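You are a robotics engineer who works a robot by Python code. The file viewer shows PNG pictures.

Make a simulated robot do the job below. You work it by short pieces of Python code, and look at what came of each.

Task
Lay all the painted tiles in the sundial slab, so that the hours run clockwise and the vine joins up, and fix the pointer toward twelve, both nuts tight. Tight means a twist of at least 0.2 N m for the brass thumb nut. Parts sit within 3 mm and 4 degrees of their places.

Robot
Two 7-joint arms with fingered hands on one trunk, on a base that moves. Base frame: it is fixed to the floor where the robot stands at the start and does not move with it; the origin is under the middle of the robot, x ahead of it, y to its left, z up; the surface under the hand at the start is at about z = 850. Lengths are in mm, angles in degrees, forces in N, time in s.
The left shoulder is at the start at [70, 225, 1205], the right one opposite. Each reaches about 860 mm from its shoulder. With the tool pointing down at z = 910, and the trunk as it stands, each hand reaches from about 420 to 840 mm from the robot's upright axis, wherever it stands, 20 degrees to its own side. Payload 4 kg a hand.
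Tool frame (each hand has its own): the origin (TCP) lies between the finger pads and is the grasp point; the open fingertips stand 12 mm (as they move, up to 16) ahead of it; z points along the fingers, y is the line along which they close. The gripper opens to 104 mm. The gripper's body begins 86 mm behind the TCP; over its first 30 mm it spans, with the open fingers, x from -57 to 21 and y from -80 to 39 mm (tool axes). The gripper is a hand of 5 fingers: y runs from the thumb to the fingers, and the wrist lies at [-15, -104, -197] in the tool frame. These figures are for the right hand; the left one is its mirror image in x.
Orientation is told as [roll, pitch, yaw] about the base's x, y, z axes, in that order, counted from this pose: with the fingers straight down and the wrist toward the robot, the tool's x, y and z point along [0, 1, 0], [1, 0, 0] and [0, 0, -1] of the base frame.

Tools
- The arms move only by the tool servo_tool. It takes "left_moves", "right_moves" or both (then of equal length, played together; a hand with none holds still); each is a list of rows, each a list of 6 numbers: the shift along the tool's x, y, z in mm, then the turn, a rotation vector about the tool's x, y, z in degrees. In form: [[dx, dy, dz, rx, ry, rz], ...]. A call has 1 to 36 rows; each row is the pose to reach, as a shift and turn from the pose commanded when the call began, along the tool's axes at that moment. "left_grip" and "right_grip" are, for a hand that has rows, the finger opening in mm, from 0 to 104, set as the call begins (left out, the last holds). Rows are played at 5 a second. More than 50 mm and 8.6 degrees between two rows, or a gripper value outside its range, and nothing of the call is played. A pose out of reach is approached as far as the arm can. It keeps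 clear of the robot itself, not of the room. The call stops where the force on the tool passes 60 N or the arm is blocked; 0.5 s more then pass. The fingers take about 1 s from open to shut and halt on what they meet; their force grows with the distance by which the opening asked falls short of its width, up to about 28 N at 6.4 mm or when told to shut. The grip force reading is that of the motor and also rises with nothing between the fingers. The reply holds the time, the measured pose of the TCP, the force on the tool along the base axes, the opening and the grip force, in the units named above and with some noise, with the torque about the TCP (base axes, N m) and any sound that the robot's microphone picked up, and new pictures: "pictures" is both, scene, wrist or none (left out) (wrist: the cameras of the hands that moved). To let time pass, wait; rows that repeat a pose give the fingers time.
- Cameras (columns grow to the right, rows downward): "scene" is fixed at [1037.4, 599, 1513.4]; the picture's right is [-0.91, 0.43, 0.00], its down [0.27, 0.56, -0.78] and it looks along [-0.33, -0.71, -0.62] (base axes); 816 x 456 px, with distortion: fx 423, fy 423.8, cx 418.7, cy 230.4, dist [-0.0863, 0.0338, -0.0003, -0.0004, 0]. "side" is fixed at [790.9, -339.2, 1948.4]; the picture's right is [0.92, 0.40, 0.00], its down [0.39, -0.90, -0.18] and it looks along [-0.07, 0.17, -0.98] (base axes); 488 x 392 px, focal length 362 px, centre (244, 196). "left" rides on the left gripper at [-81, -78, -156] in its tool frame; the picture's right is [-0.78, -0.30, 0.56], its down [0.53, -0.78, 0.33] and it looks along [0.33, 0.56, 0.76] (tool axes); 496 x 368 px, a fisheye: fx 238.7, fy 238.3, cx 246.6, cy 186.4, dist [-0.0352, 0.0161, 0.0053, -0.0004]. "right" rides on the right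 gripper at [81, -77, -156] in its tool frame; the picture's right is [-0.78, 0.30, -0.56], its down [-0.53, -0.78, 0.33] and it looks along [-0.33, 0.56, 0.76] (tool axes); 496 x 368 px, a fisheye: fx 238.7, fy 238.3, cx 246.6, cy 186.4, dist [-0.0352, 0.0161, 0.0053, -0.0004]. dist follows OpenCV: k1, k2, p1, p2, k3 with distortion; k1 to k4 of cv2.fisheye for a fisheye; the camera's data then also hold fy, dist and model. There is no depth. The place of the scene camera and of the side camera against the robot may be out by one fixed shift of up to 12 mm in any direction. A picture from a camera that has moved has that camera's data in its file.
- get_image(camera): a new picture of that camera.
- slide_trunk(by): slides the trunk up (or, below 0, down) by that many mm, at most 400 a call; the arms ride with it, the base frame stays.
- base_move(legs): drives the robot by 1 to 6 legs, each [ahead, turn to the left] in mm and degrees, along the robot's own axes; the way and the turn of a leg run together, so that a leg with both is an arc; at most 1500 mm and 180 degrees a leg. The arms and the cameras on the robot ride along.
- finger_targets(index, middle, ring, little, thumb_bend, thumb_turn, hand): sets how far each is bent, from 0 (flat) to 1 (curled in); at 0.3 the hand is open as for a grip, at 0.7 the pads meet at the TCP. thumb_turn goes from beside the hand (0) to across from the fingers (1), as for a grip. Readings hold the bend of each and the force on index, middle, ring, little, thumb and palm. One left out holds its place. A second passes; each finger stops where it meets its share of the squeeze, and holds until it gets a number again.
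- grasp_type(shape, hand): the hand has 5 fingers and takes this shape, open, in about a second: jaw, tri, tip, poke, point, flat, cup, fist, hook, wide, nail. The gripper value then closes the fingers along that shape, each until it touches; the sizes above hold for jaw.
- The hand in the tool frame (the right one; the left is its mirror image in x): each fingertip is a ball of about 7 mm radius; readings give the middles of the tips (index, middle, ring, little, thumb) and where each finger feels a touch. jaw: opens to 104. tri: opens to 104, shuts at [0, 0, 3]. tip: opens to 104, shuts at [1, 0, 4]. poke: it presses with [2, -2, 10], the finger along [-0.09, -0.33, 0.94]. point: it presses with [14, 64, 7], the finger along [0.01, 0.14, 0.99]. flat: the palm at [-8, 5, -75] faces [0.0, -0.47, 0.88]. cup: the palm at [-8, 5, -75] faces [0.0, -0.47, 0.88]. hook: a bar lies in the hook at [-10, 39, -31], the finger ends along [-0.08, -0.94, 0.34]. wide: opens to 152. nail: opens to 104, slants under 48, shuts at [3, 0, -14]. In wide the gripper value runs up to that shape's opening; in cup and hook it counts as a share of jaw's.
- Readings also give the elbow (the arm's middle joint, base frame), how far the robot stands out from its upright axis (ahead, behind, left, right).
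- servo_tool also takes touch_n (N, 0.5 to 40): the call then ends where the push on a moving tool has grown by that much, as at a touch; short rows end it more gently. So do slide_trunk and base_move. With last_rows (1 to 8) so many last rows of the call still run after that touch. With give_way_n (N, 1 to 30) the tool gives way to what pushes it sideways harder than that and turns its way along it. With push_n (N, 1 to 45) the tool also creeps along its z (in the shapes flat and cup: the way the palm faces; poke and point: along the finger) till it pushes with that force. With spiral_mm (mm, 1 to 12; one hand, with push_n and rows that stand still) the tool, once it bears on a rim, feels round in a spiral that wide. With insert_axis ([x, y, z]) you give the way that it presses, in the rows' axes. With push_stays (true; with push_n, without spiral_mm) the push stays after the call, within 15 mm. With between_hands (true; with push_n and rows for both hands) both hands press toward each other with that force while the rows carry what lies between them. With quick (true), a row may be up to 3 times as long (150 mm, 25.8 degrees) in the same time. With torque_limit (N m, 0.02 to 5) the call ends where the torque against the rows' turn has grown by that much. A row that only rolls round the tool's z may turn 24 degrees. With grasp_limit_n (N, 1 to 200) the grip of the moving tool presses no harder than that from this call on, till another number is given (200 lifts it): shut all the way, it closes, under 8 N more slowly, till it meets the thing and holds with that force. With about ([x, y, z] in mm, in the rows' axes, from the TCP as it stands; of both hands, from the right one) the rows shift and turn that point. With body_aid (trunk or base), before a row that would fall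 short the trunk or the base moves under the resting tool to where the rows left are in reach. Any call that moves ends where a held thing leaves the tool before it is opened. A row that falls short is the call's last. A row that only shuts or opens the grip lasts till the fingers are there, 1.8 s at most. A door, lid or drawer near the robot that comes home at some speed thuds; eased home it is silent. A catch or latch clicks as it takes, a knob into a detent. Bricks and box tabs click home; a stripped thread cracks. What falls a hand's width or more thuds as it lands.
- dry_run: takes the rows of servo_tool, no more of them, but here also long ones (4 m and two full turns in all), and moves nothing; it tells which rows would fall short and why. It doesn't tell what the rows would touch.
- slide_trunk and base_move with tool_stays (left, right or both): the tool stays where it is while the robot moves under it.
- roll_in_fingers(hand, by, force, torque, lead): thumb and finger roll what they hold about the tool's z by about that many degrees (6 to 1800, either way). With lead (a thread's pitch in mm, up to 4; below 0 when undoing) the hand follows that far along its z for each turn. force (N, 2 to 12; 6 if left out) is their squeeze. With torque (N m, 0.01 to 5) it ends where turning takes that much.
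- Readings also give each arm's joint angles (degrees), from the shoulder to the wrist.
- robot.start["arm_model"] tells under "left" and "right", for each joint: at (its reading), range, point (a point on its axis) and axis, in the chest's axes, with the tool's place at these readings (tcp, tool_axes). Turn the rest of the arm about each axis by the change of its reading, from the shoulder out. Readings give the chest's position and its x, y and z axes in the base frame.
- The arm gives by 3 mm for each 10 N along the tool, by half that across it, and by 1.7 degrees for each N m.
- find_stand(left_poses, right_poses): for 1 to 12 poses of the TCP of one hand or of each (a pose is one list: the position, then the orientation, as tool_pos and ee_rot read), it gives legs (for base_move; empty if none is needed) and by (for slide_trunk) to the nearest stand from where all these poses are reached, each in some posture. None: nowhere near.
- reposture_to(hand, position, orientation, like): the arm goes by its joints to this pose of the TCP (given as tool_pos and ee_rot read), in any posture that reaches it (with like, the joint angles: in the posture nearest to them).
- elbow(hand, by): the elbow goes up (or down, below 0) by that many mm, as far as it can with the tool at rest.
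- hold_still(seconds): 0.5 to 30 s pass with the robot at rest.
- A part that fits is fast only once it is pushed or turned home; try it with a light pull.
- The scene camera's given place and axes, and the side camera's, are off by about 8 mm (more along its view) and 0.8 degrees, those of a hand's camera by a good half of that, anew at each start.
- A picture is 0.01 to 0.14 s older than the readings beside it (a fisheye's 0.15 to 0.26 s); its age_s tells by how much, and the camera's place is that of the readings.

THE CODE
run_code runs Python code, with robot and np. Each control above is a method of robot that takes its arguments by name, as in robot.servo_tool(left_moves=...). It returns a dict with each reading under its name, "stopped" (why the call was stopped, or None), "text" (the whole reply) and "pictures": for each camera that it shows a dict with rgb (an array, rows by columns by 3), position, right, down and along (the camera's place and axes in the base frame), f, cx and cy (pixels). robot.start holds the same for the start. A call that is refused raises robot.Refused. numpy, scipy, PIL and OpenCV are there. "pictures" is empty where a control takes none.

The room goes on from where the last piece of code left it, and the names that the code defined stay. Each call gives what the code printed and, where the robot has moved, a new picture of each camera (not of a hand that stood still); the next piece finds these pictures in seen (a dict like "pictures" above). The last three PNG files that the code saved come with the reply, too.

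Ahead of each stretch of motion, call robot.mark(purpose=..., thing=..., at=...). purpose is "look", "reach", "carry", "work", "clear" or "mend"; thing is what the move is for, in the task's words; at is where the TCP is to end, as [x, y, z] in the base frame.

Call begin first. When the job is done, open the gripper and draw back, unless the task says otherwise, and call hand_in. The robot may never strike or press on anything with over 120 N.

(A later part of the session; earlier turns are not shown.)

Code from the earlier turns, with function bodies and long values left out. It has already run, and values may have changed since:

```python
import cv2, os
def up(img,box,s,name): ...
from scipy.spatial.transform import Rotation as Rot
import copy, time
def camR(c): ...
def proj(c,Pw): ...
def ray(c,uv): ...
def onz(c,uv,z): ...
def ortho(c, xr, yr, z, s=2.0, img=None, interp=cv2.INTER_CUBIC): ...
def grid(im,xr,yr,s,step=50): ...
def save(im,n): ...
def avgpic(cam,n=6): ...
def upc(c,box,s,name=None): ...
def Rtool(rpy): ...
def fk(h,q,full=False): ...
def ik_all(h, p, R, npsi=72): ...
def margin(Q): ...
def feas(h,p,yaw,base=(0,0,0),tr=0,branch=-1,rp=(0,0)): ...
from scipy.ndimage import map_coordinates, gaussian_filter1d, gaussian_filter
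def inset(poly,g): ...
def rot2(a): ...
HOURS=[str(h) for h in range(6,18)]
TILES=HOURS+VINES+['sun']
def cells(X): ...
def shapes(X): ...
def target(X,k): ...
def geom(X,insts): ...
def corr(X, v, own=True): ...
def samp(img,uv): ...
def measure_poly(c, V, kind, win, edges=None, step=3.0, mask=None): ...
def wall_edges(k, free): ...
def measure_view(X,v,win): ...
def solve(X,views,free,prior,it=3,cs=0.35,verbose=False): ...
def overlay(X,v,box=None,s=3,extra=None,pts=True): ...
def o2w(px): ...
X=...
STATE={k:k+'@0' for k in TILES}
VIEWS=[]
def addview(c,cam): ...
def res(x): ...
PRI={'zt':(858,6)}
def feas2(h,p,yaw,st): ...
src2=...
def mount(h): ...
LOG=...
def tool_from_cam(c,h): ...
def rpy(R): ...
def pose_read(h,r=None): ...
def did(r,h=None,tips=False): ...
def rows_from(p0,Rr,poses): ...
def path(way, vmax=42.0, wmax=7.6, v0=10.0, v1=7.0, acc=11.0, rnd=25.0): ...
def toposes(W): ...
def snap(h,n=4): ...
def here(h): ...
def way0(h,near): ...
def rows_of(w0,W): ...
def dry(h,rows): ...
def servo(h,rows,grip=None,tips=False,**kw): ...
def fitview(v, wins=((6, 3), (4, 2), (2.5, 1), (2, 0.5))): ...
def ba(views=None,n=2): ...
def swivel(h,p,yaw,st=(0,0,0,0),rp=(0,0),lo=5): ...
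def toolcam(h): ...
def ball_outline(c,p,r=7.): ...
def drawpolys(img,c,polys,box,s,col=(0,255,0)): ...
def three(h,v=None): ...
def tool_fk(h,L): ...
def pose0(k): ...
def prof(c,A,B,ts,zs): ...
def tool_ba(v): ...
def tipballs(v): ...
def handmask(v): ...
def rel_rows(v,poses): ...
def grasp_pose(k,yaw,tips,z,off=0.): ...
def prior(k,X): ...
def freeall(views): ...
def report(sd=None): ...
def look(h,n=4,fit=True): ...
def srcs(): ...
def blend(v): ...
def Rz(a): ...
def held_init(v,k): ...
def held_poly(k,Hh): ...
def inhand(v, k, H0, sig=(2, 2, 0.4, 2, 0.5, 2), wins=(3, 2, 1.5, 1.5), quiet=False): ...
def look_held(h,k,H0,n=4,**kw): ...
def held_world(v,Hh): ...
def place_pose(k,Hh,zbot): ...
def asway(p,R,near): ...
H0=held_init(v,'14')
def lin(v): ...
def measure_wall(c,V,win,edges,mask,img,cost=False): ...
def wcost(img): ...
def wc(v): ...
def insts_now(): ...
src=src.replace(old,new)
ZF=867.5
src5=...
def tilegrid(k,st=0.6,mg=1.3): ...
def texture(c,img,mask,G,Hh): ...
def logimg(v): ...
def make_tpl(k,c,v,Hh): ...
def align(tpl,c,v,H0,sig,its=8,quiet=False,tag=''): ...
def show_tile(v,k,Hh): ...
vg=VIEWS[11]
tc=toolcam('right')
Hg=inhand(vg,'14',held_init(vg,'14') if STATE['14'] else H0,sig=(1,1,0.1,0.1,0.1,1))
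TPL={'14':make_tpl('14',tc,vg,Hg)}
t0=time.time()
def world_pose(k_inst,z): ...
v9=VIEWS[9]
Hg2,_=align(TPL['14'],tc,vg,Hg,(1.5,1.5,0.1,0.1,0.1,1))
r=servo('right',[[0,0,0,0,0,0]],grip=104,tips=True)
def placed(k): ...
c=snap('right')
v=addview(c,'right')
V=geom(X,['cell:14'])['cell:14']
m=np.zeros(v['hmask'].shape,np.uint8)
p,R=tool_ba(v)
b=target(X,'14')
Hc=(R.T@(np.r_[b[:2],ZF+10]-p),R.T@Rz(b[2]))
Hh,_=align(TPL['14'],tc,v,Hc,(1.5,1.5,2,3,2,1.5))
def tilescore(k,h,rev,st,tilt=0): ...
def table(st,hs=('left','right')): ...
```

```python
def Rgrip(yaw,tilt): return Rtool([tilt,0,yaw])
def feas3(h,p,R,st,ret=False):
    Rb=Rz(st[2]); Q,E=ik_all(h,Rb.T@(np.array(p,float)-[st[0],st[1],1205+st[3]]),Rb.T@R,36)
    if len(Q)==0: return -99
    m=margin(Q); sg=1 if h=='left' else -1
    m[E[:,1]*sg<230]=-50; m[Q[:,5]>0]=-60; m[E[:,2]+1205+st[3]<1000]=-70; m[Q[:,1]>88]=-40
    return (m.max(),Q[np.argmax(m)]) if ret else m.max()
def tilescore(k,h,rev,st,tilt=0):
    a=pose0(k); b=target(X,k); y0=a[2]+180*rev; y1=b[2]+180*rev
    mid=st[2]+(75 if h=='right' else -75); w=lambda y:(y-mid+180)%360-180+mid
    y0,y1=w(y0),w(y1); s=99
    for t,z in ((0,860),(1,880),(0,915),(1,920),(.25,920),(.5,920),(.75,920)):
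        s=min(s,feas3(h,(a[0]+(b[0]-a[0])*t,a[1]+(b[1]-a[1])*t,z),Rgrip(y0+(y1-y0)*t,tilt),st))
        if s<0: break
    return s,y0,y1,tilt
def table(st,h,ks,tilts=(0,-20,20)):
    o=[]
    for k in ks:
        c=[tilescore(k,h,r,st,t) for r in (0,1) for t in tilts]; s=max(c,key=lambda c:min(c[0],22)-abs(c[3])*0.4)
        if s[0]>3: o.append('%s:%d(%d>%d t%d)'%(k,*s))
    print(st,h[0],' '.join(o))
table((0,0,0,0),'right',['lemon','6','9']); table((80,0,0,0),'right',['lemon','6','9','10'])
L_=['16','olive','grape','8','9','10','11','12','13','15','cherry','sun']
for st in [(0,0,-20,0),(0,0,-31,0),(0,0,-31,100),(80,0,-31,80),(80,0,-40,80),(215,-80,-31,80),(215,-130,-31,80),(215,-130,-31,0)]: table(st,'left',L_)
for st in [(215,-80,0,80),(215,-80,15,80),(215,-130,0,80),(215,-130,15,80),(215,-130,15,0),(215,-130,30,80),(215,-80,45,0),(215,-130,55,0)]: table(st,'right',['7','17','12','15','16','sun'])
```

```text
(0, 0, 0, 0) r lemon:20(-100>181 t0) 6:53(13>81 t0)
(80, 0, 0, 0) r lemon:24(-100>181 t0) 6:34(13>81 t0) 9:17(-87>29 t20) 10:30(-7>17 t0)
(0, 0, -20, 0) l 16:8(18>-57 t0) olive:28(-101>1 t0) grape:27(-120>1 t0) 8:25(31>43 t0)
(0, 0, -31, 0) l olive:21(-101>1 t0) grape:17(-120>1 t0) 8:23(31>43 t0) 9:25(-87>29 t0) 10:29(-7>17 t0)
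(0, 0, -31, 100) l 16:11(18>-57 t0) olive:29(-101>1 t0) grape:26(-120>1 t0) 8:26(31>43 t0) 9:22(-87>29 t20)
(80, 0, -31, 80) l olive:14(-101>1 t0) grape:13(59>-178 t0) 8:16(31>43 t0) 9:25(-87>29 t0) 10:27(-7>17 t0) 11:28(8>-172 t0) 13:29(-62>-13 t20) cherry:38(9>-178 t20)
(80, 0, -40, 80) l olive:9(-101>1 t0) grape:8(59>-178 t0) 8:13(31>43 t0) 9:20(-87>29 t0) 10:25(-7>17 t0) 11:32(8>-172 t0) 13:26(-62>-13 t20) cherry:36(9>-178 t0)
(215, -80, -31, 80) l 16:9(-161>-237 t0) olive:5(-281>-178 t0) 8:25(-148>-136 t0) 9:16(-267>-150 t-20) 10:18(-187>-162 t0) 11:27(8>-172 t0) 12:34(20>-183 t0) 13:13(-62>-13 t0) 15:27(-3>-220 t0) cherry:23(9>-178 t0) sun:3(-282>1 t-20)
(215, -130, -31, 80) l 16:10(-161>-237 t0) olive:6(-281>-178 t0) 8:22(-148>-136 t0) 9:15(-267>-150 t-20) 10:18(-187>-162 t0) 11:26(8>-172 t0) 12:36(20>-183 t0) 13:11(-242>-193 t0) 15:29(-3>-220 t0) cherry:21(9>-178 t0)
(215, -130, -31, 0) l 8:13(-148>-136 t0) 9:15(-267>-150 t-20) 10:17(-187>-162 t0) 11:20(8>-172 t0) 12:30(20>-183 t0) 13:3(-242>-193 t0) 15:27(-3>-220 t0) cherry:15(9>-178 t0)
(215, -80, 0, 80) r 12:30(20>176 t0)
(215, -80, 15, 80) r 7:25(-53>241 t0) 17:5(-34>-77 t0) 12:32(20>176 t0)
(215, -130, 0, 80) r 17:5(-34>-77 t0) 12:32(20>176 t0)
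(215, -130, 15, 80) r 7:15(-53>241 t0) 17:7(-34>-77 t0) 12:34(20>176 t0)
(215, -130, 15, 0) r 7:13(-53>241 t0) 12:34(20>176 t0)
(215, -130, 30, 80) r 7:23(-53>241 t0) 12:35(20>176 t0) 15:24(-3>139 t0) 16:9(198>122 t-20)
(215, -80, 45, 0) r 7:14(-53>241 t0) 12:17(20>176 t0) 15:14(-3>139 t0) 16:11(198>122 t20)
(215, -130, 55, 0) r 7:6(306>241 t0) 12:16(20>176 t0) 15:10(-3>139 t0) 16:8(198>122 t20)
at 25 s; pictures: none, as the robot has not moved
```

```python
def S2W(u,v_,z): p=rot2(X['sa'])@[u,v_]+[X['sx'],X['sy']]; return np.array([p[0],p[1],z])
def cyl(p,r,z0,z1,c):
    t=np.linspace(0,2*np.pi,16,endpoint=False); ring=lambda z:np.c_[p[0]+r*np.cos(t),p[1]+r*np.sin(t),np.full(16,z)]
    d=np.r_[p[:2]-c['position'][:2]]; n=np.array([-d[1],d[0]])/np.linalg.norm(d)*r
    return [ring(z0),ring(z1),np.array([[*(p[:2]+n),z0],[*(p[:2]+n),z1]]),np.array([[*(p[:2]-n),z0],[*(p[:2]-n),z1]])]
def crop_at(v,pw,polys,half=20,s=8,gam=1.):
    c=corr(X,v); uv=proj(c,pw).round().astype(int); H,W=v['rgb'].shape[:2]
    x0=int(np.clip(uv[0]-half,0,W-2*half)); y0=int(np.clip(uv[1]-half,0,H-2*half))
    return drawpolys((np.clip(v['rgb'],0,255)/255)**gam*255,c,polys(c) if callable(polys) else polys,(x0,y0,x0+2*half,y0+2*half),s)
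STUD=dict(u=18.,v=40.,top=890.,r=2.5)
def studpic(ids,name):
    rows_=[]
    for sgn in (1,-1):
        p=S2W(STUD['u'],sgn*STUD['v'],880)
        rows_.append(np.concatenate([crop_at(VIEWS[i],p,lambda c:cyl(p,STUD['r'],ZF,STUD['top'],c),18,8) for i in ids],1))
    save(np.concatenate(rows_,0),name)
studpic([13,12,4,6,3],'a.png')
for k,h_,st in (('lemon','right',(0,0,0,0)),):
    print([np.round(tilescore(k,h_,0,st,t),0) for t in (0,-10,-15,-20,-25)])
a=pose0('sun')
for st in [(218,-100,-31,0),(218,-100,-45,0),(218,-100,-45,-80),(218,-50,-45,0),(218,-50,-45,-80),(218,-20,-40,0)]: print(st,[round(feas3('left',(a[0],a[1],860),Rgrip(a[2]-180,t),st)) for t in (0,20,30,35)],[round(feas3('left',(556,-163,880),Rgrip(-178,t),st)) for t in (0,20,30,35)])
for st in [(218,-100,50,0),(218,-100,65,0),(218,-100,80,0),(218,-50,55,0),(218,-50,65,0)]: print(st,[round(feas3('right',(a[0],a[1],860),Rgrip(a[2],t),st)) for t in (0,-10,-20,-30)],[round(feas3('right',(556,-163,880),Rgrip(2,t),st)) for t in (0,-10,-20,-30)])
```

```text
[array([-99.,  79.,   2.,   0.]), array([-99.,  79.,   2., -10.]), array([ 25.,  79.,   2., -15.]), array([ 24.,  79.,   2., -20.]), array([ 24.,  79.,   2., -25.])]
(218, -100, -31, 0) [-99, -99, -99, -99] [29, 21, 18, 18]
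(218, -100, -45, 0) [-99, -99, -99, 23] [18, 11, 10, 10]
(218, -100, -45, -80) [-99, -99, 30, 37] [13, 6, 3, 3]
(218, -50, -45, 0) [-99, -99, 34, 40] [24, 16, 13, 13]
(218, -50, -45, -80) [-99, 28, 39, 44] [20, 11, 8, 6]
(218, -20, -40, 0) [-99, 19, 39, 45] [33, 23, 20, 19]
(218, -100, 50, 0) [-99, 14, 38, 49] [-20, -19, -15, -10]
(218, -100, 65, 0) [28, 46, 57, 65] [-19, -20, -19, -15]
(218, -100, 80, 0) [41, 55, 60, 60] [-13, -16, -18, -17]
(218, -50, 55, 0) [22, 43, 55, 64] [-18, -20, -19, -16]
(218, -50, 65, 0) [39, 54, 64, 70] [-14, -17, -19, -17]
at 25 s; pictures: a.png
```

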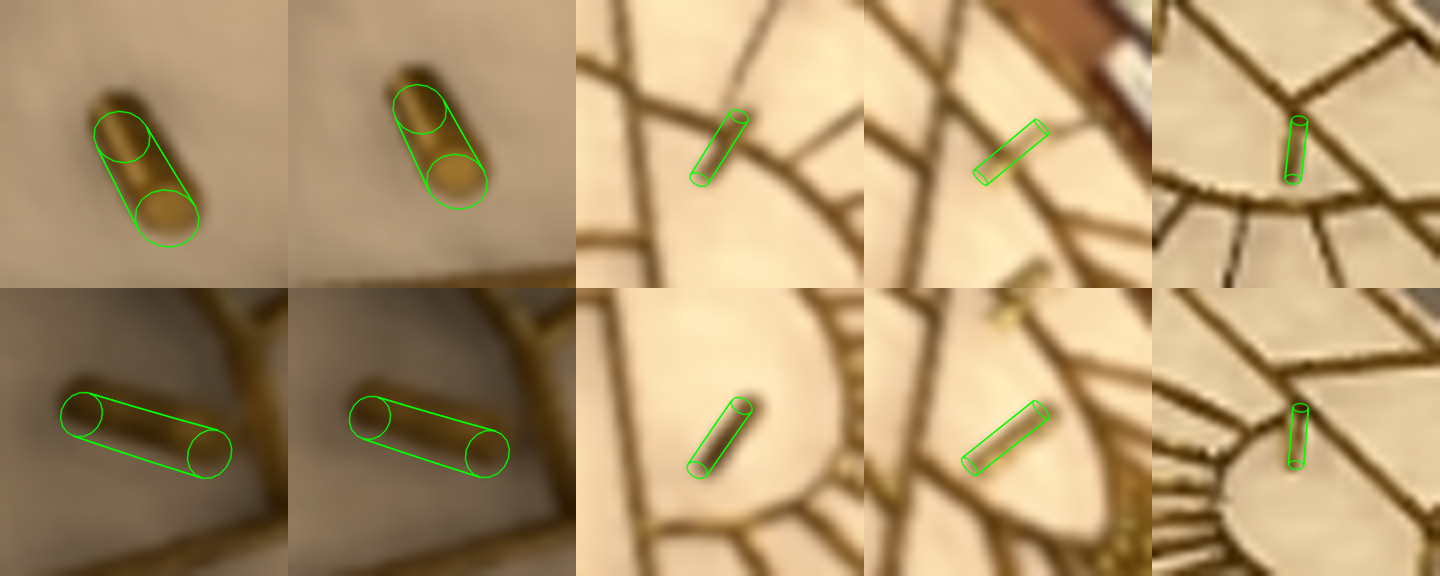

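```python
STUD=dict(u=19.3,v=40.,top=891.5,r=2.5); studpic([13,12,4,6,3],'a.png')
# pointer, seen from several cameras
ims=[crop_at(VIEWS[i],np.array([847,-190,875]),[],h_,s_) for i,h_,s_ in ((13,60,5),(0,30,10),(3,30,10),(1,30,10),(4,30,10),(2,30,10))]
for i,h_ in ((13,60),(0,30),(3,30),(1,30),(4,30),(2,30)):
    uv=proj(corr(X,VIEWS[i]),[847,-190,875]).round().astype(int); H,W=VIEWS[i]['rgb'].shape[:2]; print(i,int(np.clip(uv[0]-h_,0,W-2*h_)),int(np.clip(uv[1]-h_,0,H-2*h_)))
save(np.concatenate([np.concatenate(ims[:3],1),np.concatenate(ims[3:],1)],0),'b.png')
```

```text
13 160 0
0 372 58
3 321 196
1 155 62
4 280 84
2 252 189
at 25 s; pictures: a.png, b.png
```

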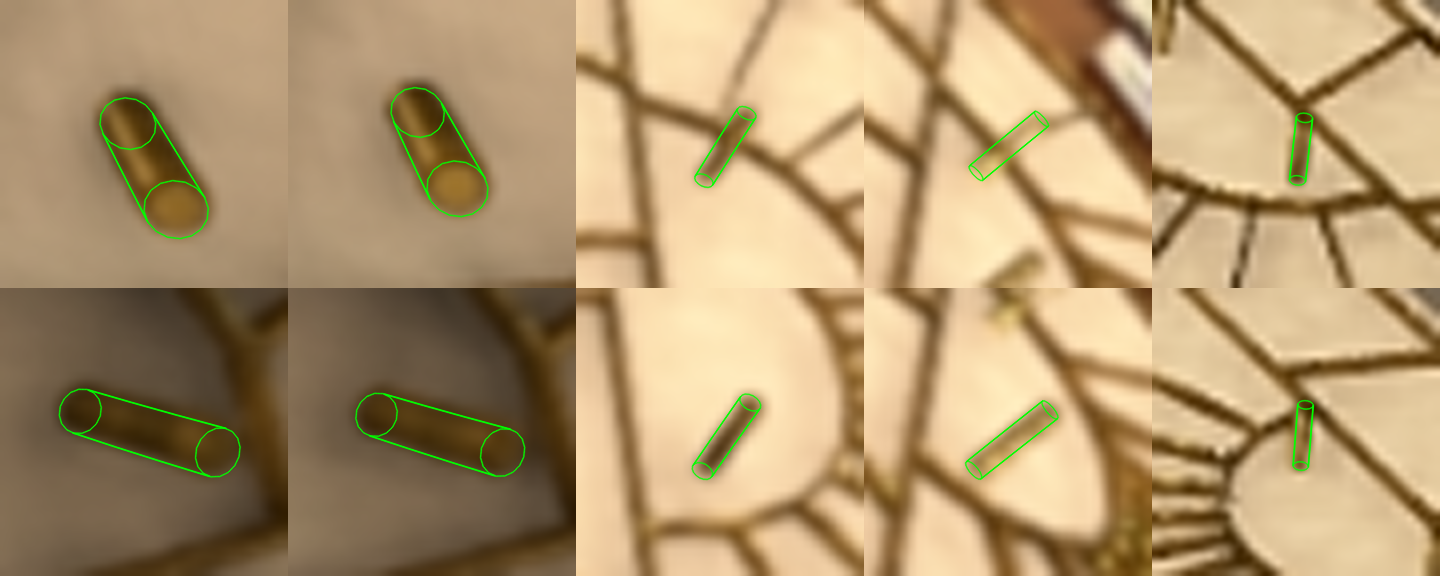

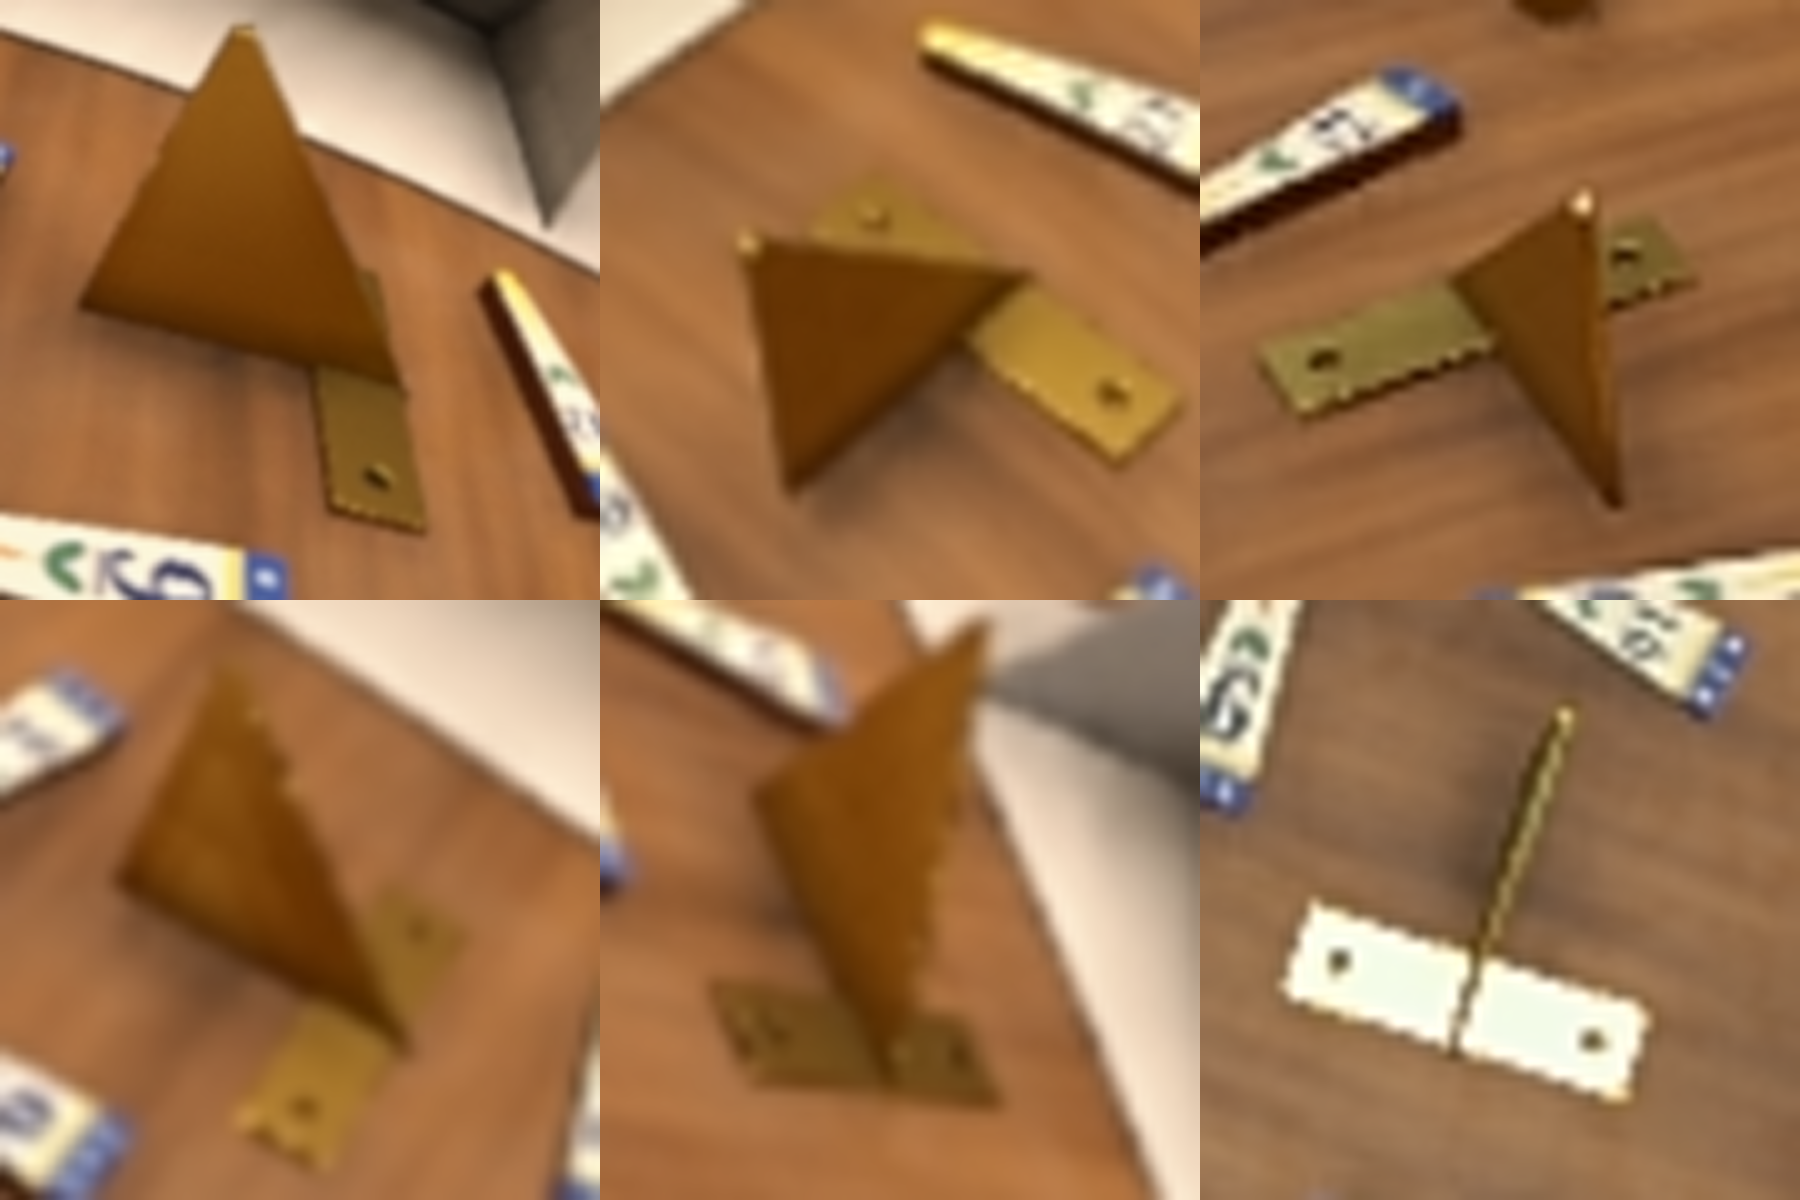

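```python
def triang(obs):
    A=np.zeros((3,3)); b=np.zeros(3)
    for i,uv in obs:
        c=corr(X,VIEWS[i]); d=ray(c,uv)[0]; M=(np.eye(3)-np.outer(d,d))/np.linalg.norm(c['position']-[800,-200,860])**2; A+=M; b+=M@c['position']
    p=np.linalg.solve(A,b); return p,[round(float(np.linalg.norm(proj(corr(X,VIEWS[i]),p)-uv)),1) for i,uv in obs]
org={13:(160,0,5,0,0),0:(372,58,10,600,0),3:(321,196,10,1200,0),1:(155,62,10,0,600),4:(280,84,10,600,600),2:(252,189,10,1200,600)}
def px(i,x,y): x0,y0,s,ox,oy=org[i]; return (i,np.array([x0+(x-ox)/s-0.5,y0+(y-oy)/s-0.5]))
PT={}
for nm,o in {'apex':[px(13,243,30),px(0,747,243),px(3,1581,203),px(4,988,622),px(2,1565,716)],'toe':[px(13,80,305),px(0,790,495),px(3,1618,505),px(1,118,880),px(4,752,795)],
   'heel':[px(13,405,388),px(0,1030,272),px(3,1450,280),px(1,412,1052),px(2,1455,1052)],'h1':[px(13,376,477),px(0,1113,392),px(3,1624,254),px(1,303,1106),px(2,1339,962)],'h2':[px(0,875,215),px(3,1323,358),px(1,418,930),px(2,1592,1042)]}.items():
    PT[nm],e=triang(o); print(nm,PT[nm].round(1),e)
def centroid(k):
    S=shapes(X)[k][0]; x,y=S.T; cr=x*np.roll(y,-1)-np.roll(x,-1)*y; return np.array([((x+np.roll(x,-1))*cr).sum(),((y+np.roll(y,-1))*cr).sum()])/(3*cr.sum())
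print({k:centroid(k).round(1) for k in ['lemon','grape','olive','cherry','sun','6','7','11']})
print(shapes(X)['lemon'][0].round(1),shapes(X)['6'][0].round(1)); G_=geom(X,['lemon@0b','6@0']); print(G_)
```

```text
apex [ 839.8 -142.4  935. ] [0.0, 0.3, 0.3, 0.1, 0.7]
toe [ 838.6 -141.3  849.1] [0.0, 0.2, 0.3, 0.5, 0.3]
heel [ 850.1 -236.1  850.8] [0.3, 0.3, 0.3, 0.5, 0.3]
h1 [ 807.8 -223.8  852.7] [0.3, 0.5, 0.3, 0.1, 0.1]
h2 [ 887.2 -216.4  853.8] [0.2, 0.3, 0.1, 0.2]
{'lemon': array([ 1.2, -0.2]), 'grape': array([-2.3,  0.1]), 'olive': array([2.1, 0. ]), 'cherry': array([-0.9,  0.1]), 'sun': array([-4.6,  0. ]), '6': array([7.6, 0. ]), '7': array([7.7, 0. ]), '11': array([ 8.7, -0. ])}
[[ 27.9  39.7]
 [-27.9  39.7]
 [-27.9 -29.5]
 [ 27.9 -50. ]] [[-47.9  10. ]
 [-47.9 -10. ]
 [ 47.9 -28.2]
 [ 47.9  28.2]]
{'lemon@0b': array([[ 572.24630405, -468.03954191,  859.24023057],
       [ 561.69187373, -522.81751267,  859.24023057],
       [ 629.67888635, -535.91701557,  859.24023057],
       [ 660.31126061, -485.00759374,  859.24023057]]), '6@0': array([[ 605.33767318, -441.52024719,  859.24023057],
       [ 610.17150676, -460.99786284,  859.24023057],
       [ 707.56529075, -455.56509144,  859.24023057],
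       [ 693.97057427, -400.78607222,  859.24023057]])}
at 25 s; pictures: none, as the robot has not moved
```

```python
src=src.replace("sb=np.maximum(-(g[...,2]-0.5*g[...,0]),0)*1.6","sb=np.maximum(-(g[...,2]-0.85*g[...,0]),0)*1.4")
src=src.replace("o=measure_poly(c,V[k],'tile',win,mask=v['mask'],name=k.split('@')[0])","o=measure_poly(c,V[k],'tile',win,mask=v['mask'],name=k.split('@')[0],edges=([1,2,3] if '@1' in k and k.split('@')[0] in HOURS else None))")
open('vis.py','w').write(src); exec(src)
src6=r'''
def ba(views=None,n=1,new=3):
    views=views or [u for u in VIEWS if not u.get('skip')]
    for i in range(n):
        for u in (views if new is None else views[-new:]): measure_view(X,u,1.5)
        sd=solve(X,views,freeall(views),prior,2,0.3)
    return sd
J={}
def fl(p): return [round(float(x),1) for x in p]
def label(k): return ('hour tile '+k) if k in HOURS else ('sun tile' if k=='sun' else k+' vine tile')
def gpose(lift=0.):
    k=J['k']; a=pose0(k); yaw=J['yaw0']+((a[2]-J['a0']+180)%360-180); R=Rgrip(yaw,J['tilt'])@Rot.from_rotvec([np.radians(J.get('lvl',0.)),0,0]).as_matrix()
    g=np.r_[a[:2]+rot2(a[2])@J['gp'],X['zt']-0.7+lift]
    return g-R@np.array([0,J.get('dy',0.)-0.1,3.5]),R,yaw
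def run(h,w0,way,grip=None,**kw):
    pk={k:kw.pop(k) for k in list(kw) if k in('v0','v1','rnd','vmax')}
    W=path([w0]+list(way),**pk); n=len(W); parts=[W] if n<=36 else [W[:n//2],W[n//2:]]
    t=dry(h,rows_of(w0,W if n<=36 else W[np.linspace(0,n-1,36).round().astype(int)]))['text']
    if not t.startswith('every'): print('DRY:',t); raise RuntimeError('not in reach')
    for Wp in parts:
        r=servo(h,rows_of(w0,Wp),grip,**kw); w0=Wp[-1]; grip=None
        if r['stopped']: raise RuntimeError(r['stopped'])
    print('   rows',n,'q',r[h+'_joint angles'],'elbow',r[h+'_elbow'])
    return r
def now(h,near):
    v=[u for u in VIEWS if u['cam']==h][-1]
    if np.linalg.norm(np.array(v['read'][h+'_tool_pos'])-LOG[-1][h+'_tool_pos'])<0.6: return asway(*tool_ba(v),near)
    return asway(*pose_read(h,LOG[-1]),near)
YAW={'right':-26.,'left':0.}
def setjob(k,h,yaw,tilt=0.,gp=(0,0),opening=104,**kw):
    J.clear(); a=pose0(k); J.update(k=k,h=h,tilt=tilt,gp=np.array(gp,float),opening=opening,a0=a[2],yaw0=yaw,**kw)
def approach_way(zt=918.,via=()):
    h=J['h']; w0=now(h,YAW[h]); p,R,yaw=gpose(20.); w1=asway(p,R,yaw); way=[]
    if w0[2]<zt-5: way.append(np.r_[w0[:2],zt,w0[3:]])
    for q in via: f=q[3]; way.append(np.r_[q[:3],w0[3:]*(1-f)+w1[3:]*f])
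    return w0,way+[np.r_[w1[:2],max(zt-8,w1[2]+15),w1[3:]],w1]
def approach(zt=918.,via=()):
    h=J['h']; k=J['k']; w0,way=approach_way(zt,via)
    robot.mark(purpose='reach',thing=label(k),at=fl(gpose()[0]))
    og=J['opening']
    run(h,w0,way,og,rnd=40); YAW[h]=way[-1][5]
    return hover()
def hover():
    h=J['h']; k=J['k']; a0=pose0(k); v=look(h); ba(n=2); a=pose0(k); o=v['obs'].get(STATE[k],np.zeros((0,9)))
    c=corr(X,v); V=geom(X,[STATE[k]])[STATE[k]]; Pw=V[o[:,0].astype(int)]*(1-o[:,2:3])+V[o[:,1].astype(int)]*o[:,2:3]
    r=((proj(c,Pw)-o[:,3:5])*o[:,5:7]).sum(1)+X[h+'b']; good=int((np.abs(r)<0.6).sum())
    p,R=tool_ba(v); pg,Rg,_=gpose(); print('   hover: tile',a.round(2),'moved',(a-a0).round(2),'good edge pts',good,'of',len(o),'to go',(R.T@(pg-p)).round(2))
    J['vh']=v; TPL[k]=make_tpl(k,c,v,world_pose(STATE[k],X['zt']))
    save(overlay(X,v,(130,110,365,350),4,extra=tipballs(v)),'hover.png')
    if good<35 or np.linalg.norm((a-a0)[:2])>3: raise RuntimeError('tile not where expected')
def grab(force=10):
    h=J['h']; k=J['k']; v=J['vh']; pg,Rg,_=gpose()
    r=servo(h,rel_rows(v,[(pg+[0,0,z],Rg) for z in (15.5,10,5.5,2.5,0.7,0)]),touch_n=4.)
    if r['stopped']: raise RuntimeError('touched on the way down')
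    r=servo(h,[[0,0,0,0,0,0]],grip=0,grasp_limit_n=force); print('   tips',r[h+'_fingertips'][0],r[h+'_fingertips'][4],'touch',r.get(h+'_touch'))
    after_grab()
def after_grab():
    h=J['h']; k=J['k']; inst=STATE[k]; a=pose0(k); STATE[k]=None
    v=addview(snap(h),h); v['read']=LOG[-1]; blend(v); v['hmask']=handmask(v); v['mask']=v['hmask']; print('view',v['id'],*fitview(v,((3,2),(2,1),(1.5,.4)))); ba(new=1)
    p,R=tool_ba(v); H0=(R.T@(np.array([a[0],a[1],X['zt']])-p),R.T@Rz(a[2]))
    Hg,ncc=align(TPL[k],toolcam(h),v,H0,(2,2,0.3,0.3,0.2,2)); J['Hg']=J['H']=Hg; J['vg']=v; print('   in hand',Hg[0].round(2))
    ff=LOG[-1][h+'_finger forces']
    if ncc<0.85 or min(ff[0],ff[4])<5: raise RuntimeError('doubtful grip')
def held_view(sig=(1,1,0.4,2,0.5,1)):
    h=J['h']; k=J['k']; v=addview(snap(h),h); v['read']=LOG[-1]; blend(v); v['hmask']=handmask(v); tc=toolcam(h)
    Hh,ncc=align(TPL[k],tc,v,J['Hg'],sig); V=held_poly(k,Hh); V=np.r_[V,V-Hh[1][:,2]*10]
    m=np.zeros(v['hmask'].shape,np.uint8); cv2.fillConvexPoly(m,cv2.convexHull(proj(tc,V).round().astype(np.int32)),1)
    v['mask']=v['hmask']|(cv2.dilate(m,np.ones((9,9),np.uint8))>0)
    print('view',v['id'],*fitview(v,((3,2),(2,1),(1.5,.4)))); ba(new=1)
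    J['H']=Hh; J['v']=v; d,e=show_tile(v,k,Hh); p,R=tool_ba(v)
    save(overlay(X,v,(130,110,365,350),4,extra=[held_poly(k,Hh)@R.T+p],pts=False),'held.png')
    if ncc<0.85: raise RuntimeError('tile has shifted in the hand')
    return d,e
def carry_way(yaw1,zt=920.,via=(),hov=11.):
    h=J['h']; w0=now(h,YAW[h]); w1=asway(*place_pose(J['k'],J['H'],ZF+hov),yaw1); way=[np.r_[w0[:2],zt,w0[3:]]]
    for q in via: f=q[3]; way.append(np.r_[q[:3],w0[3:]*(1-f)+w1[3:]*f])
    return w0,way+[np.r_[w1[:2],max(920,w1[2]+15),w1[3:]],w1]
def carry(yaw1,zt=920.,via=(),hov=11.):
    h=J['h']; w0,way=carry_way(yaw1,zt,via,hov)
    robot.mark(purpose='carry',thing=label(J['k']),at=fl(place_pose(J['k'],J['H'],ZF+2)[0]))
    run(h,w0,way,v0=8,rnd=40); YAW[h]=way[-1][5]
    return held_view()
def lower(zs=(9.3,7.5,6.2,5,3.8,2.7,1.7,0.8,0)):
    h=J['h']; k=J['k']
    r=servo(h,rel_rows(J['v'],[place_pose(k,J['H'],ZF+z) for z in zs]),touch_n=2.0); print('   touch',r.get(h+'_touch'))
    return held_view()
def release(opening=None):
    h=J['h']; k=J['k']; p=LOG[-1][h+'_tool_pos']
    robot.mark(purpose='clear',thing=label(k),at=fl([p[0],p[1],920]))
    r=servo(h,[[0,0,0,0,0,0]],grip=opening or J['opening'])
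    return check_placed()
def check_placed():
    h=J['h']; k=J['k']
    v=addview(snap(h),h); v['read']=LOG[-1]; blend(v); v['hmask']=handmask(v)
    V=geom(X,['cell:'+k])['cell:'+k]; m=np.zeros(v['hmask'].shape,np.uint8); cv2.fillConvexPoly(m,cv2.convexHull(proj(corr(X,v),np.r_[V,V+[0,0,8]]).round().astype(np.int32)),1)
    v['mask']=v['hmask']|(cv2.dilate(m,np.ones((9,9),np.uint8))>0); print('view',v['id'],*fitview(v,((3,2),(2,1),(1.5,.4)))); ba(new=1)
    p,R=tool_ba(v); b=target(X,k); Hc=(R.T@(np.r_[b[:2],ZF+10]-p),R.T@Rz(b[2]))
    Hh,ncc=align(TPL[k],toolcam(h),v,Hc,(1.5,1.5,2,3,2,1.5)); d,e=show_tile(v,k,Hh); J['v']=v; J['Hp']=Hh
    save(upc(v,(140,120,355,340),5),'placed.png')
    placed(k); t,Rw=held_world(v,Hh); X[k+'@1x'],X[k+'@1y']=t[:2]; X[k+'@1a']+=e[0]
    return d,e
'''
exec(src6)
X['14@1x']-=0.7; X['14@1y']-=0.55; X['14@1a']+=0.9; PRI['zp']=(877.4,0.5)
ba(n=2,new=None); report()
setjob('lemon','right',79.4,tilt=-15,gp=(0,-3),opening=62,dy=1.3)
w0,way=approach_way(); print(np.round(way,1))
# opening must not close while the fingers are still beside tile 14: lift first, close on the way
W=path([w0]+way,rnd=40); print(len(W),W[:5].round(1))
t=dry('right',rows_of(w0,W))['text']; print(t)
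```

```text
sx=526.57 sy=-164.02 sa=1.95 zw=870.55 zt=859.24 zp=877.40 sl=0.68 ri=62.97 ro=164.72 dp=59.95 t1=70.00 t2=10.10 t3=-87.67 b1=91.97 b2=-8.27 b3=-69.80 g=2.13 rim=13.34 rim2=12.79 zf=866.85
left [ 5.88 -2.41  2.92 -0.69 -0.23  0.03  0.3   0.05] 
right [-5.53 -3.84 -0.7   0.34 -0.15 -0.28  0.47  0.04] 
[[ 628.  -213.3  918.     0.4    0.   -25.6]
 [ 607.7 -504.5  910.   -15.    -0.    79.4]
 [ 607.7 -504.5  881.9  -15.    -0.    79.4]]
19 [[ 628.  -213.3  893.3    0.4    0.   -25.6]
 [ 627.7 -217.6  913.6    0.1    0.   -24.1]
 [ 626.6 -233.2  917.5   -0.7    0.   -18.4]
 [ 625.3 -253.   916.9   -1.7    0.   -11.3]
 [ 623.9 -273.2  916.4   -2.8    0.    -4. ]]
every row is in reach
right fingertips at the last pose, as now bent (base frame): [[618.0, -449.0, 880.0], [603.0, -508.0, 932.0], [616.0, -513.0, 945.0], [625.0, -517.0, 954.0], [597.0, -564.0, 882.0]]
at 25 s; pictures: scene, side
```

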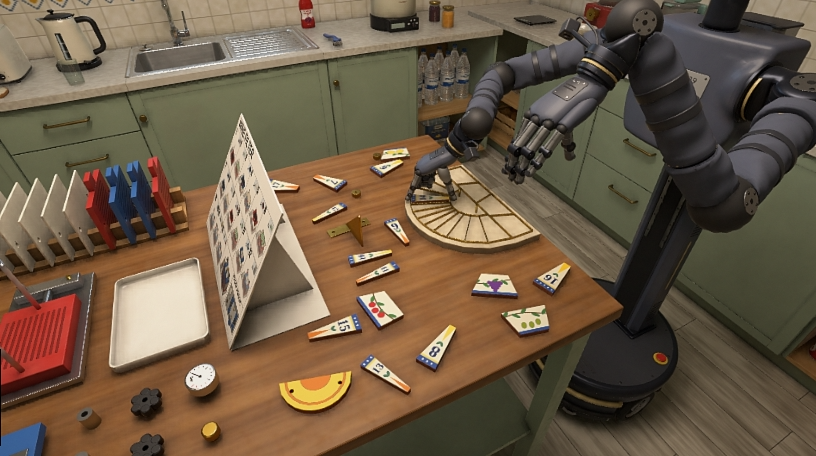

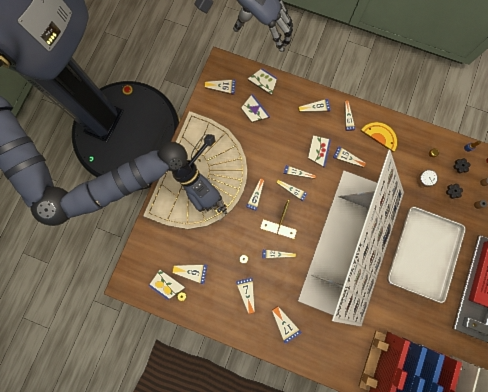

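```python
src2=src2.replace("v0=10.,v1=7.,acc=11.","v0=6.,v1=7.,acc=9."); exec(src2)
OPEN={'right':104,'left':104}
def approach(zt=918.,via=()):
    h=J['h']; k=J['k']; w0,way=approach_way(zt,via); og=J['opening']
    t=dry(h,rows_of(w0,np.array(way)))['text']
    if not t.startswith('every'): print('DRY:',t); raise RuntimeError('not in reach')
    if abs(og-OPEN[h])>4 and w0[2]<895:
        w1=w0+[0,0,18,0,0,0]; servo(h,rows_of(w0,np.array([w0+[0,0,8,0,0,0],w1]))); w0=w1
    robot.mark(purpose='reach',thing=label(k),at=fl(gpose()[0]))
    run(h,w0,way,og if og!=OPEN[h] else None,rnd=40); YAW[h]=way[-1][5]; OPEN[h]=og
    return hover()
approach()
```

```text
t=26.0 right pos [628.2, -212.1, 901.4] rot [0.5, 0.0, -25.8] F [0.3, -0.1, 0.2] gap 102.2 ff [0.0, 0.0, 0.0, 0.0, 0.0, 0.1] | stopped: None
t=30.4 right pos [608.3, -506.2, 884.3] rot [-15.1, 0.0, 79.4] F [-0.3, -0.1, -0.2] gap 63.6 ff [0.0, 0.1, 0.1, 0.0, 0.0, 0.0] | stopped: None
   rows 20 q [64.0, 51.0, -56.6, 33.1, 110.5, -79.6, -112.2] elbow [273.1, -469.8, 1120.5]
view 15 [-1.51 -2.4  -0.78 -0.25  0.07 -0.15] (380, 0.26)
   hover: tile [ 606.3  -503.2    79.18] moved [ 0.4  -0.31  0.06] good edge pts 69 of 72 to go [ 4.78  0.64 20.81]
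at 30 s; pictures: scene, right, side, hover.png
```

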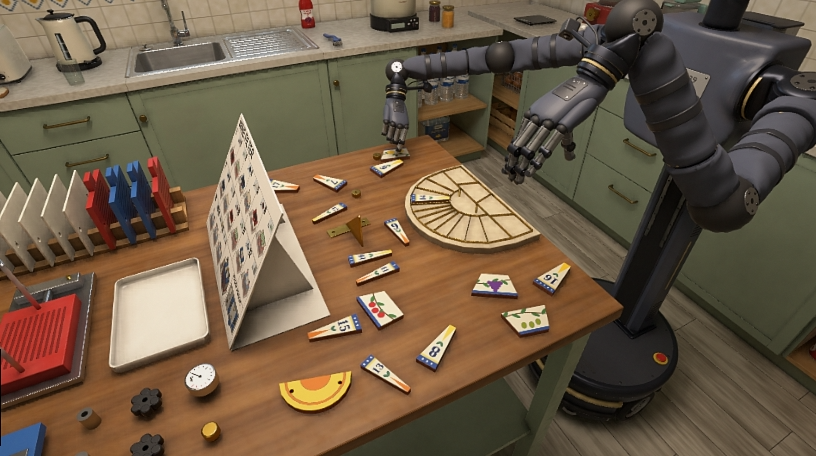

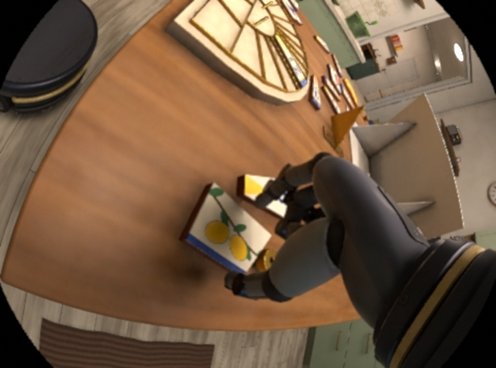

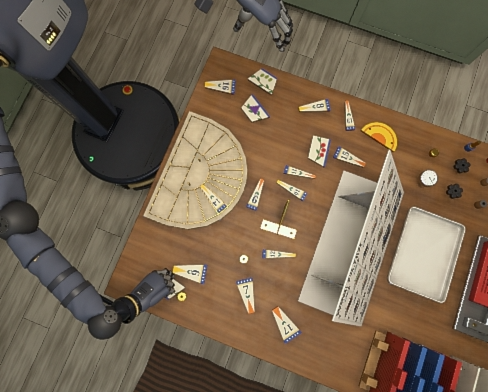

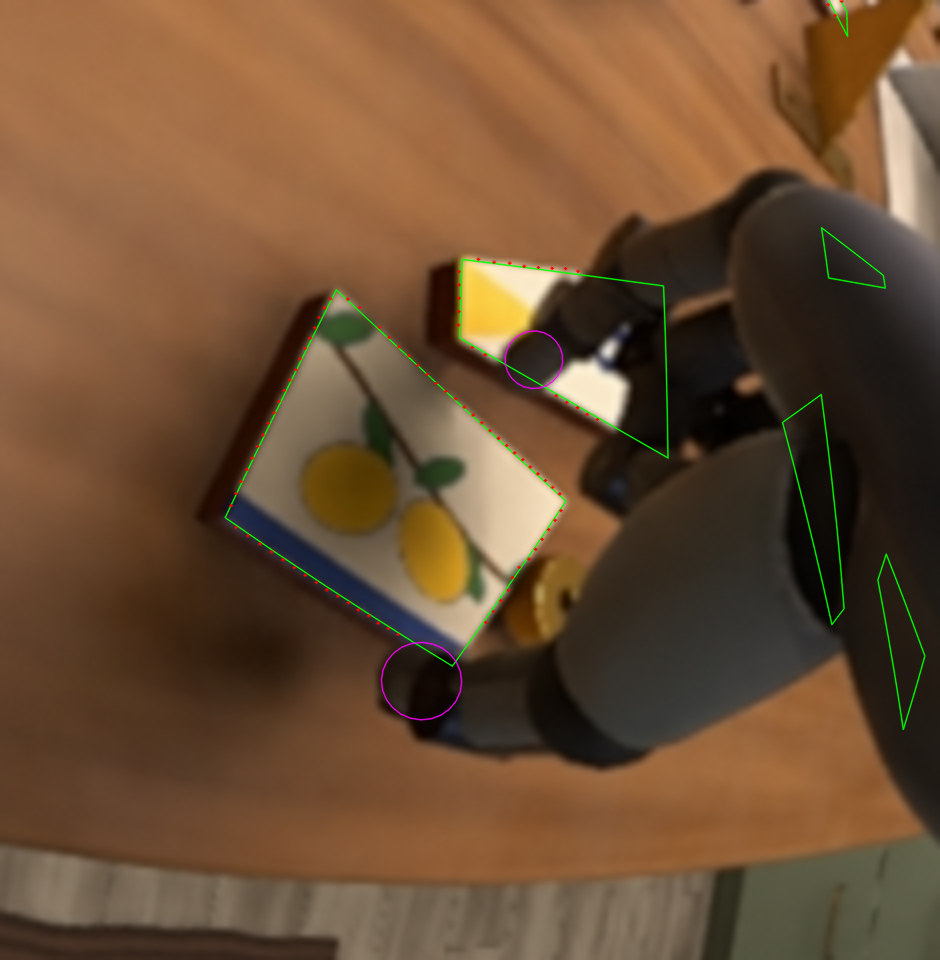

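```python
def pdist(V,p):
    a=V[:,:2]; b=np.roll(a,-1,0); t=np.clip(((p[:2]-a)*(b-a)).sum(1)/((b-a)**2).sum(1),0,1); return np.linalg.norm(a+t[:,None]*(b-a)-p[:2],axis=1).min()
def clearances(others=()):
    h=J['h']; pg,Rg,_=gpose(); T=np.array(LOG[-1][h+'_fingertips']); o={}
    for k in [J['k']]+list(others):
        V=geom(X,[STATE[k]])[STATE[k]]; o[k]=(round(pdist(V,pg+Rg@T[0])-6.5,1),round(pdist(V,pg+Rg@T[4])-7.6,1))
    print('   tips',T[0],T[4],'clearance index/thumb',o,'ball z',(pg+Rg@T[0])[2].round(1),(pg+Rg@T[4])[2].round(1)); return o
o=clearances(['6'])
J['dy']+= (o['lemon'][0]-o['6'][0])/2*(-1)
o=clearances(['6']); print(J['dy'])
if min(o['lemon']+o['6'])>0.6:
    grab()
```

```text
tips [-0.2 38.2  3.8] [  0.7 -39.2   2.9] clearance index/thumb {'lemon': (np.float64(2.6), np.float64(4.9)), '6': (np.float64(0.2), np.float64(75.2))} ball z 858.3 859.0
   tips [-0.2 38.2  3.8] [  0.7 -39.2   2.9] clearance index/thumb {'lemon': (np.float64(3.8), np.float64(3.7)), '6': (np.float64(-1.0), np.float64(74.0))} ball z 858.3 859.0
0.10000000000000009
at 30 s; pictures: none, as the robot has not moved
```

```python
J['dy']=2.5; o=clearances(['6'])
assert min(o['lemon']+o['6'])>0.9
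grab()
save(upc(J['vg'],(140,120,355,340),5),'a.png')
```

```text
tips [-0.2 38.2  3.8] [  0.7 -39.2   2.9] clearance index/thumb {'lemon': (np.float64(1.4), np.float64(6.1)), '6': (np.float64(1.4), np.float64(76.4))} ball z 858.3 859.0
t=32.0 right pos [608.6, -506.0, 862.6] rot [-15.1, 0.1, 79.4] F [-1.3, -0.8, 0.8] gap 64.0 ff [0.1, 0.1, 0.0, 0.0, 0.0, 0.0] | stopped: None
t=32.9 right pos [608.6, -507.1, 863.7] rot [-15.0, 0.2, 79.2] F [0.2, 0.0, 0.8] gap 56.7 ff [0.4, 0.1, 0.1, 0.0, 1.4, 0.1] | stopped: None
   tips [0.0, 36.3, 3.9] [-0.3, -32.8, 2.8] touch [[1.5, 35.5, 8.0], None, None, None, [1.9, -31.4, 8.0]]
view 16 [-0.81 -0.04 -0.84 -0.07 -0.07  0.02] (283, 0.24)
   pattern fit: change [-2.44  0.48  1.02 -0.09  0.17 -0.05] ncc 0.982 n 9625
   in hand [3.61 1.28 1.41]
Traceback (most recent call last):
  File "code38", line 4, in <module>
    grab()
    ~~~~^^
RuntimeError: doubtful grip
at 33 s; pictures: scene, right, side
```

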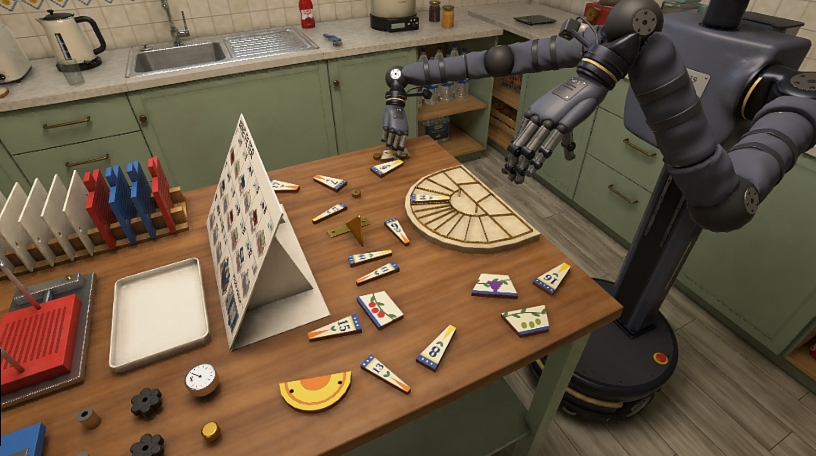

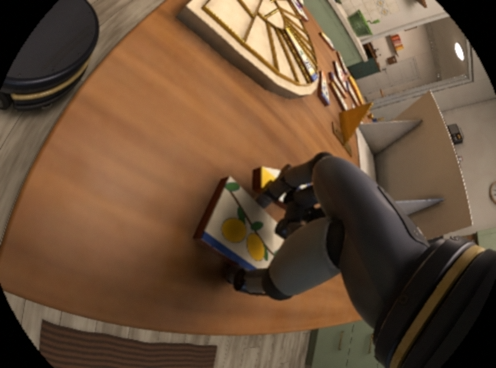

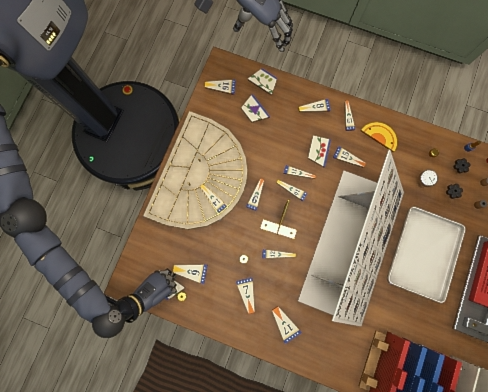

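```python
print({k:v_ for k,v_ in LOG[-1].items() if k.startswith('right')})
r=did(robot.hold_still(seconds=0.5),'right',True); print(r.get('right_touch'),r['right_grip_force'])
VIEWS[-1]['skip']=True; STATE['lemon']='lemon@0b'
after_grab(); save(upc(J['vg'],(160,140,340,320),6),'a.png')
```

```text
{'right_tool_pos': [608.6, -507.1, 863.7], 'right_ee_rot': [-15.0, 0.2, 79.2], 'right_ft_force': [0.2, 0.0, 0.8], 'right_mean force': [-0.34, -0.19, 0.36], 'right_moment': [0.0, 0.0, 0.01], 'right_finger_gap': 56.7, 'right_grip_force': 7.0, 'right_shape': 'tip', 'right_bend': [0.47, 0.93, 0.95, 0.96, 0.49, 1.0], 'right_finger forces': [0.4, 0.1, 0.1, 0.0, 1.4, 0.1], 'right_fingertips': [[0.0, 36.3, 3.9], [-8.5, -3.6, -47.6], [-24.5, -6.6, -55.9], [-36.1, -7.1, -61.8], [-0.3, -32.8, 2.8]], 'right_touch': [[1.5, 35.5, 8.0], None, None, None, [1.9, -31.4, 8.0]], 'right_joint angles': [63.5, 48.2, -56.1, 27.5, 110.1, -79.3, -115.9], 'right_elbow': [281.8, -461.2, 1114.4], "right joints allow a turn about the tool's z of": [60.0, 0.0]}
t=33.4 right pos [608.7, -506.6, 863.8] rot [-15.1, 0.0, 79.4] F [0.2, 0.1, 1.0] gap 52.0 ff [9.7, 0.1, 0.1, 0.0, 8.6, 0.0] | stopped: None
    tips [[-0.1, 34.0, 4.2], [-8.5, -3.0, -51.1], [-24.8, -7.2, -59.7], [-36.6, -8.4, -65.2], [-0.5, -32.2, 3.3]] q [63.5, 48.1, -56.1, 27.5, 110.1, -79.3, -115.9] elbow [281.8, -461.2, 1114.4]
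[[-0.1, 30.8, 4.7], None, None, None, [0.3, -27.2, 3.3]] 10.3
view 17 [-0.49  0.19 -1.15 -0.15 -0.12 -0.04] (282, 0.21)
   pattern fit: change [-1.61  0.4   0.81 -0.29  0.13 -0.02] ncc 0.981 n 9523
   in hand [3.68 1.54 1.51]
at 33 s; pictures: scene, right, side, a.png
```

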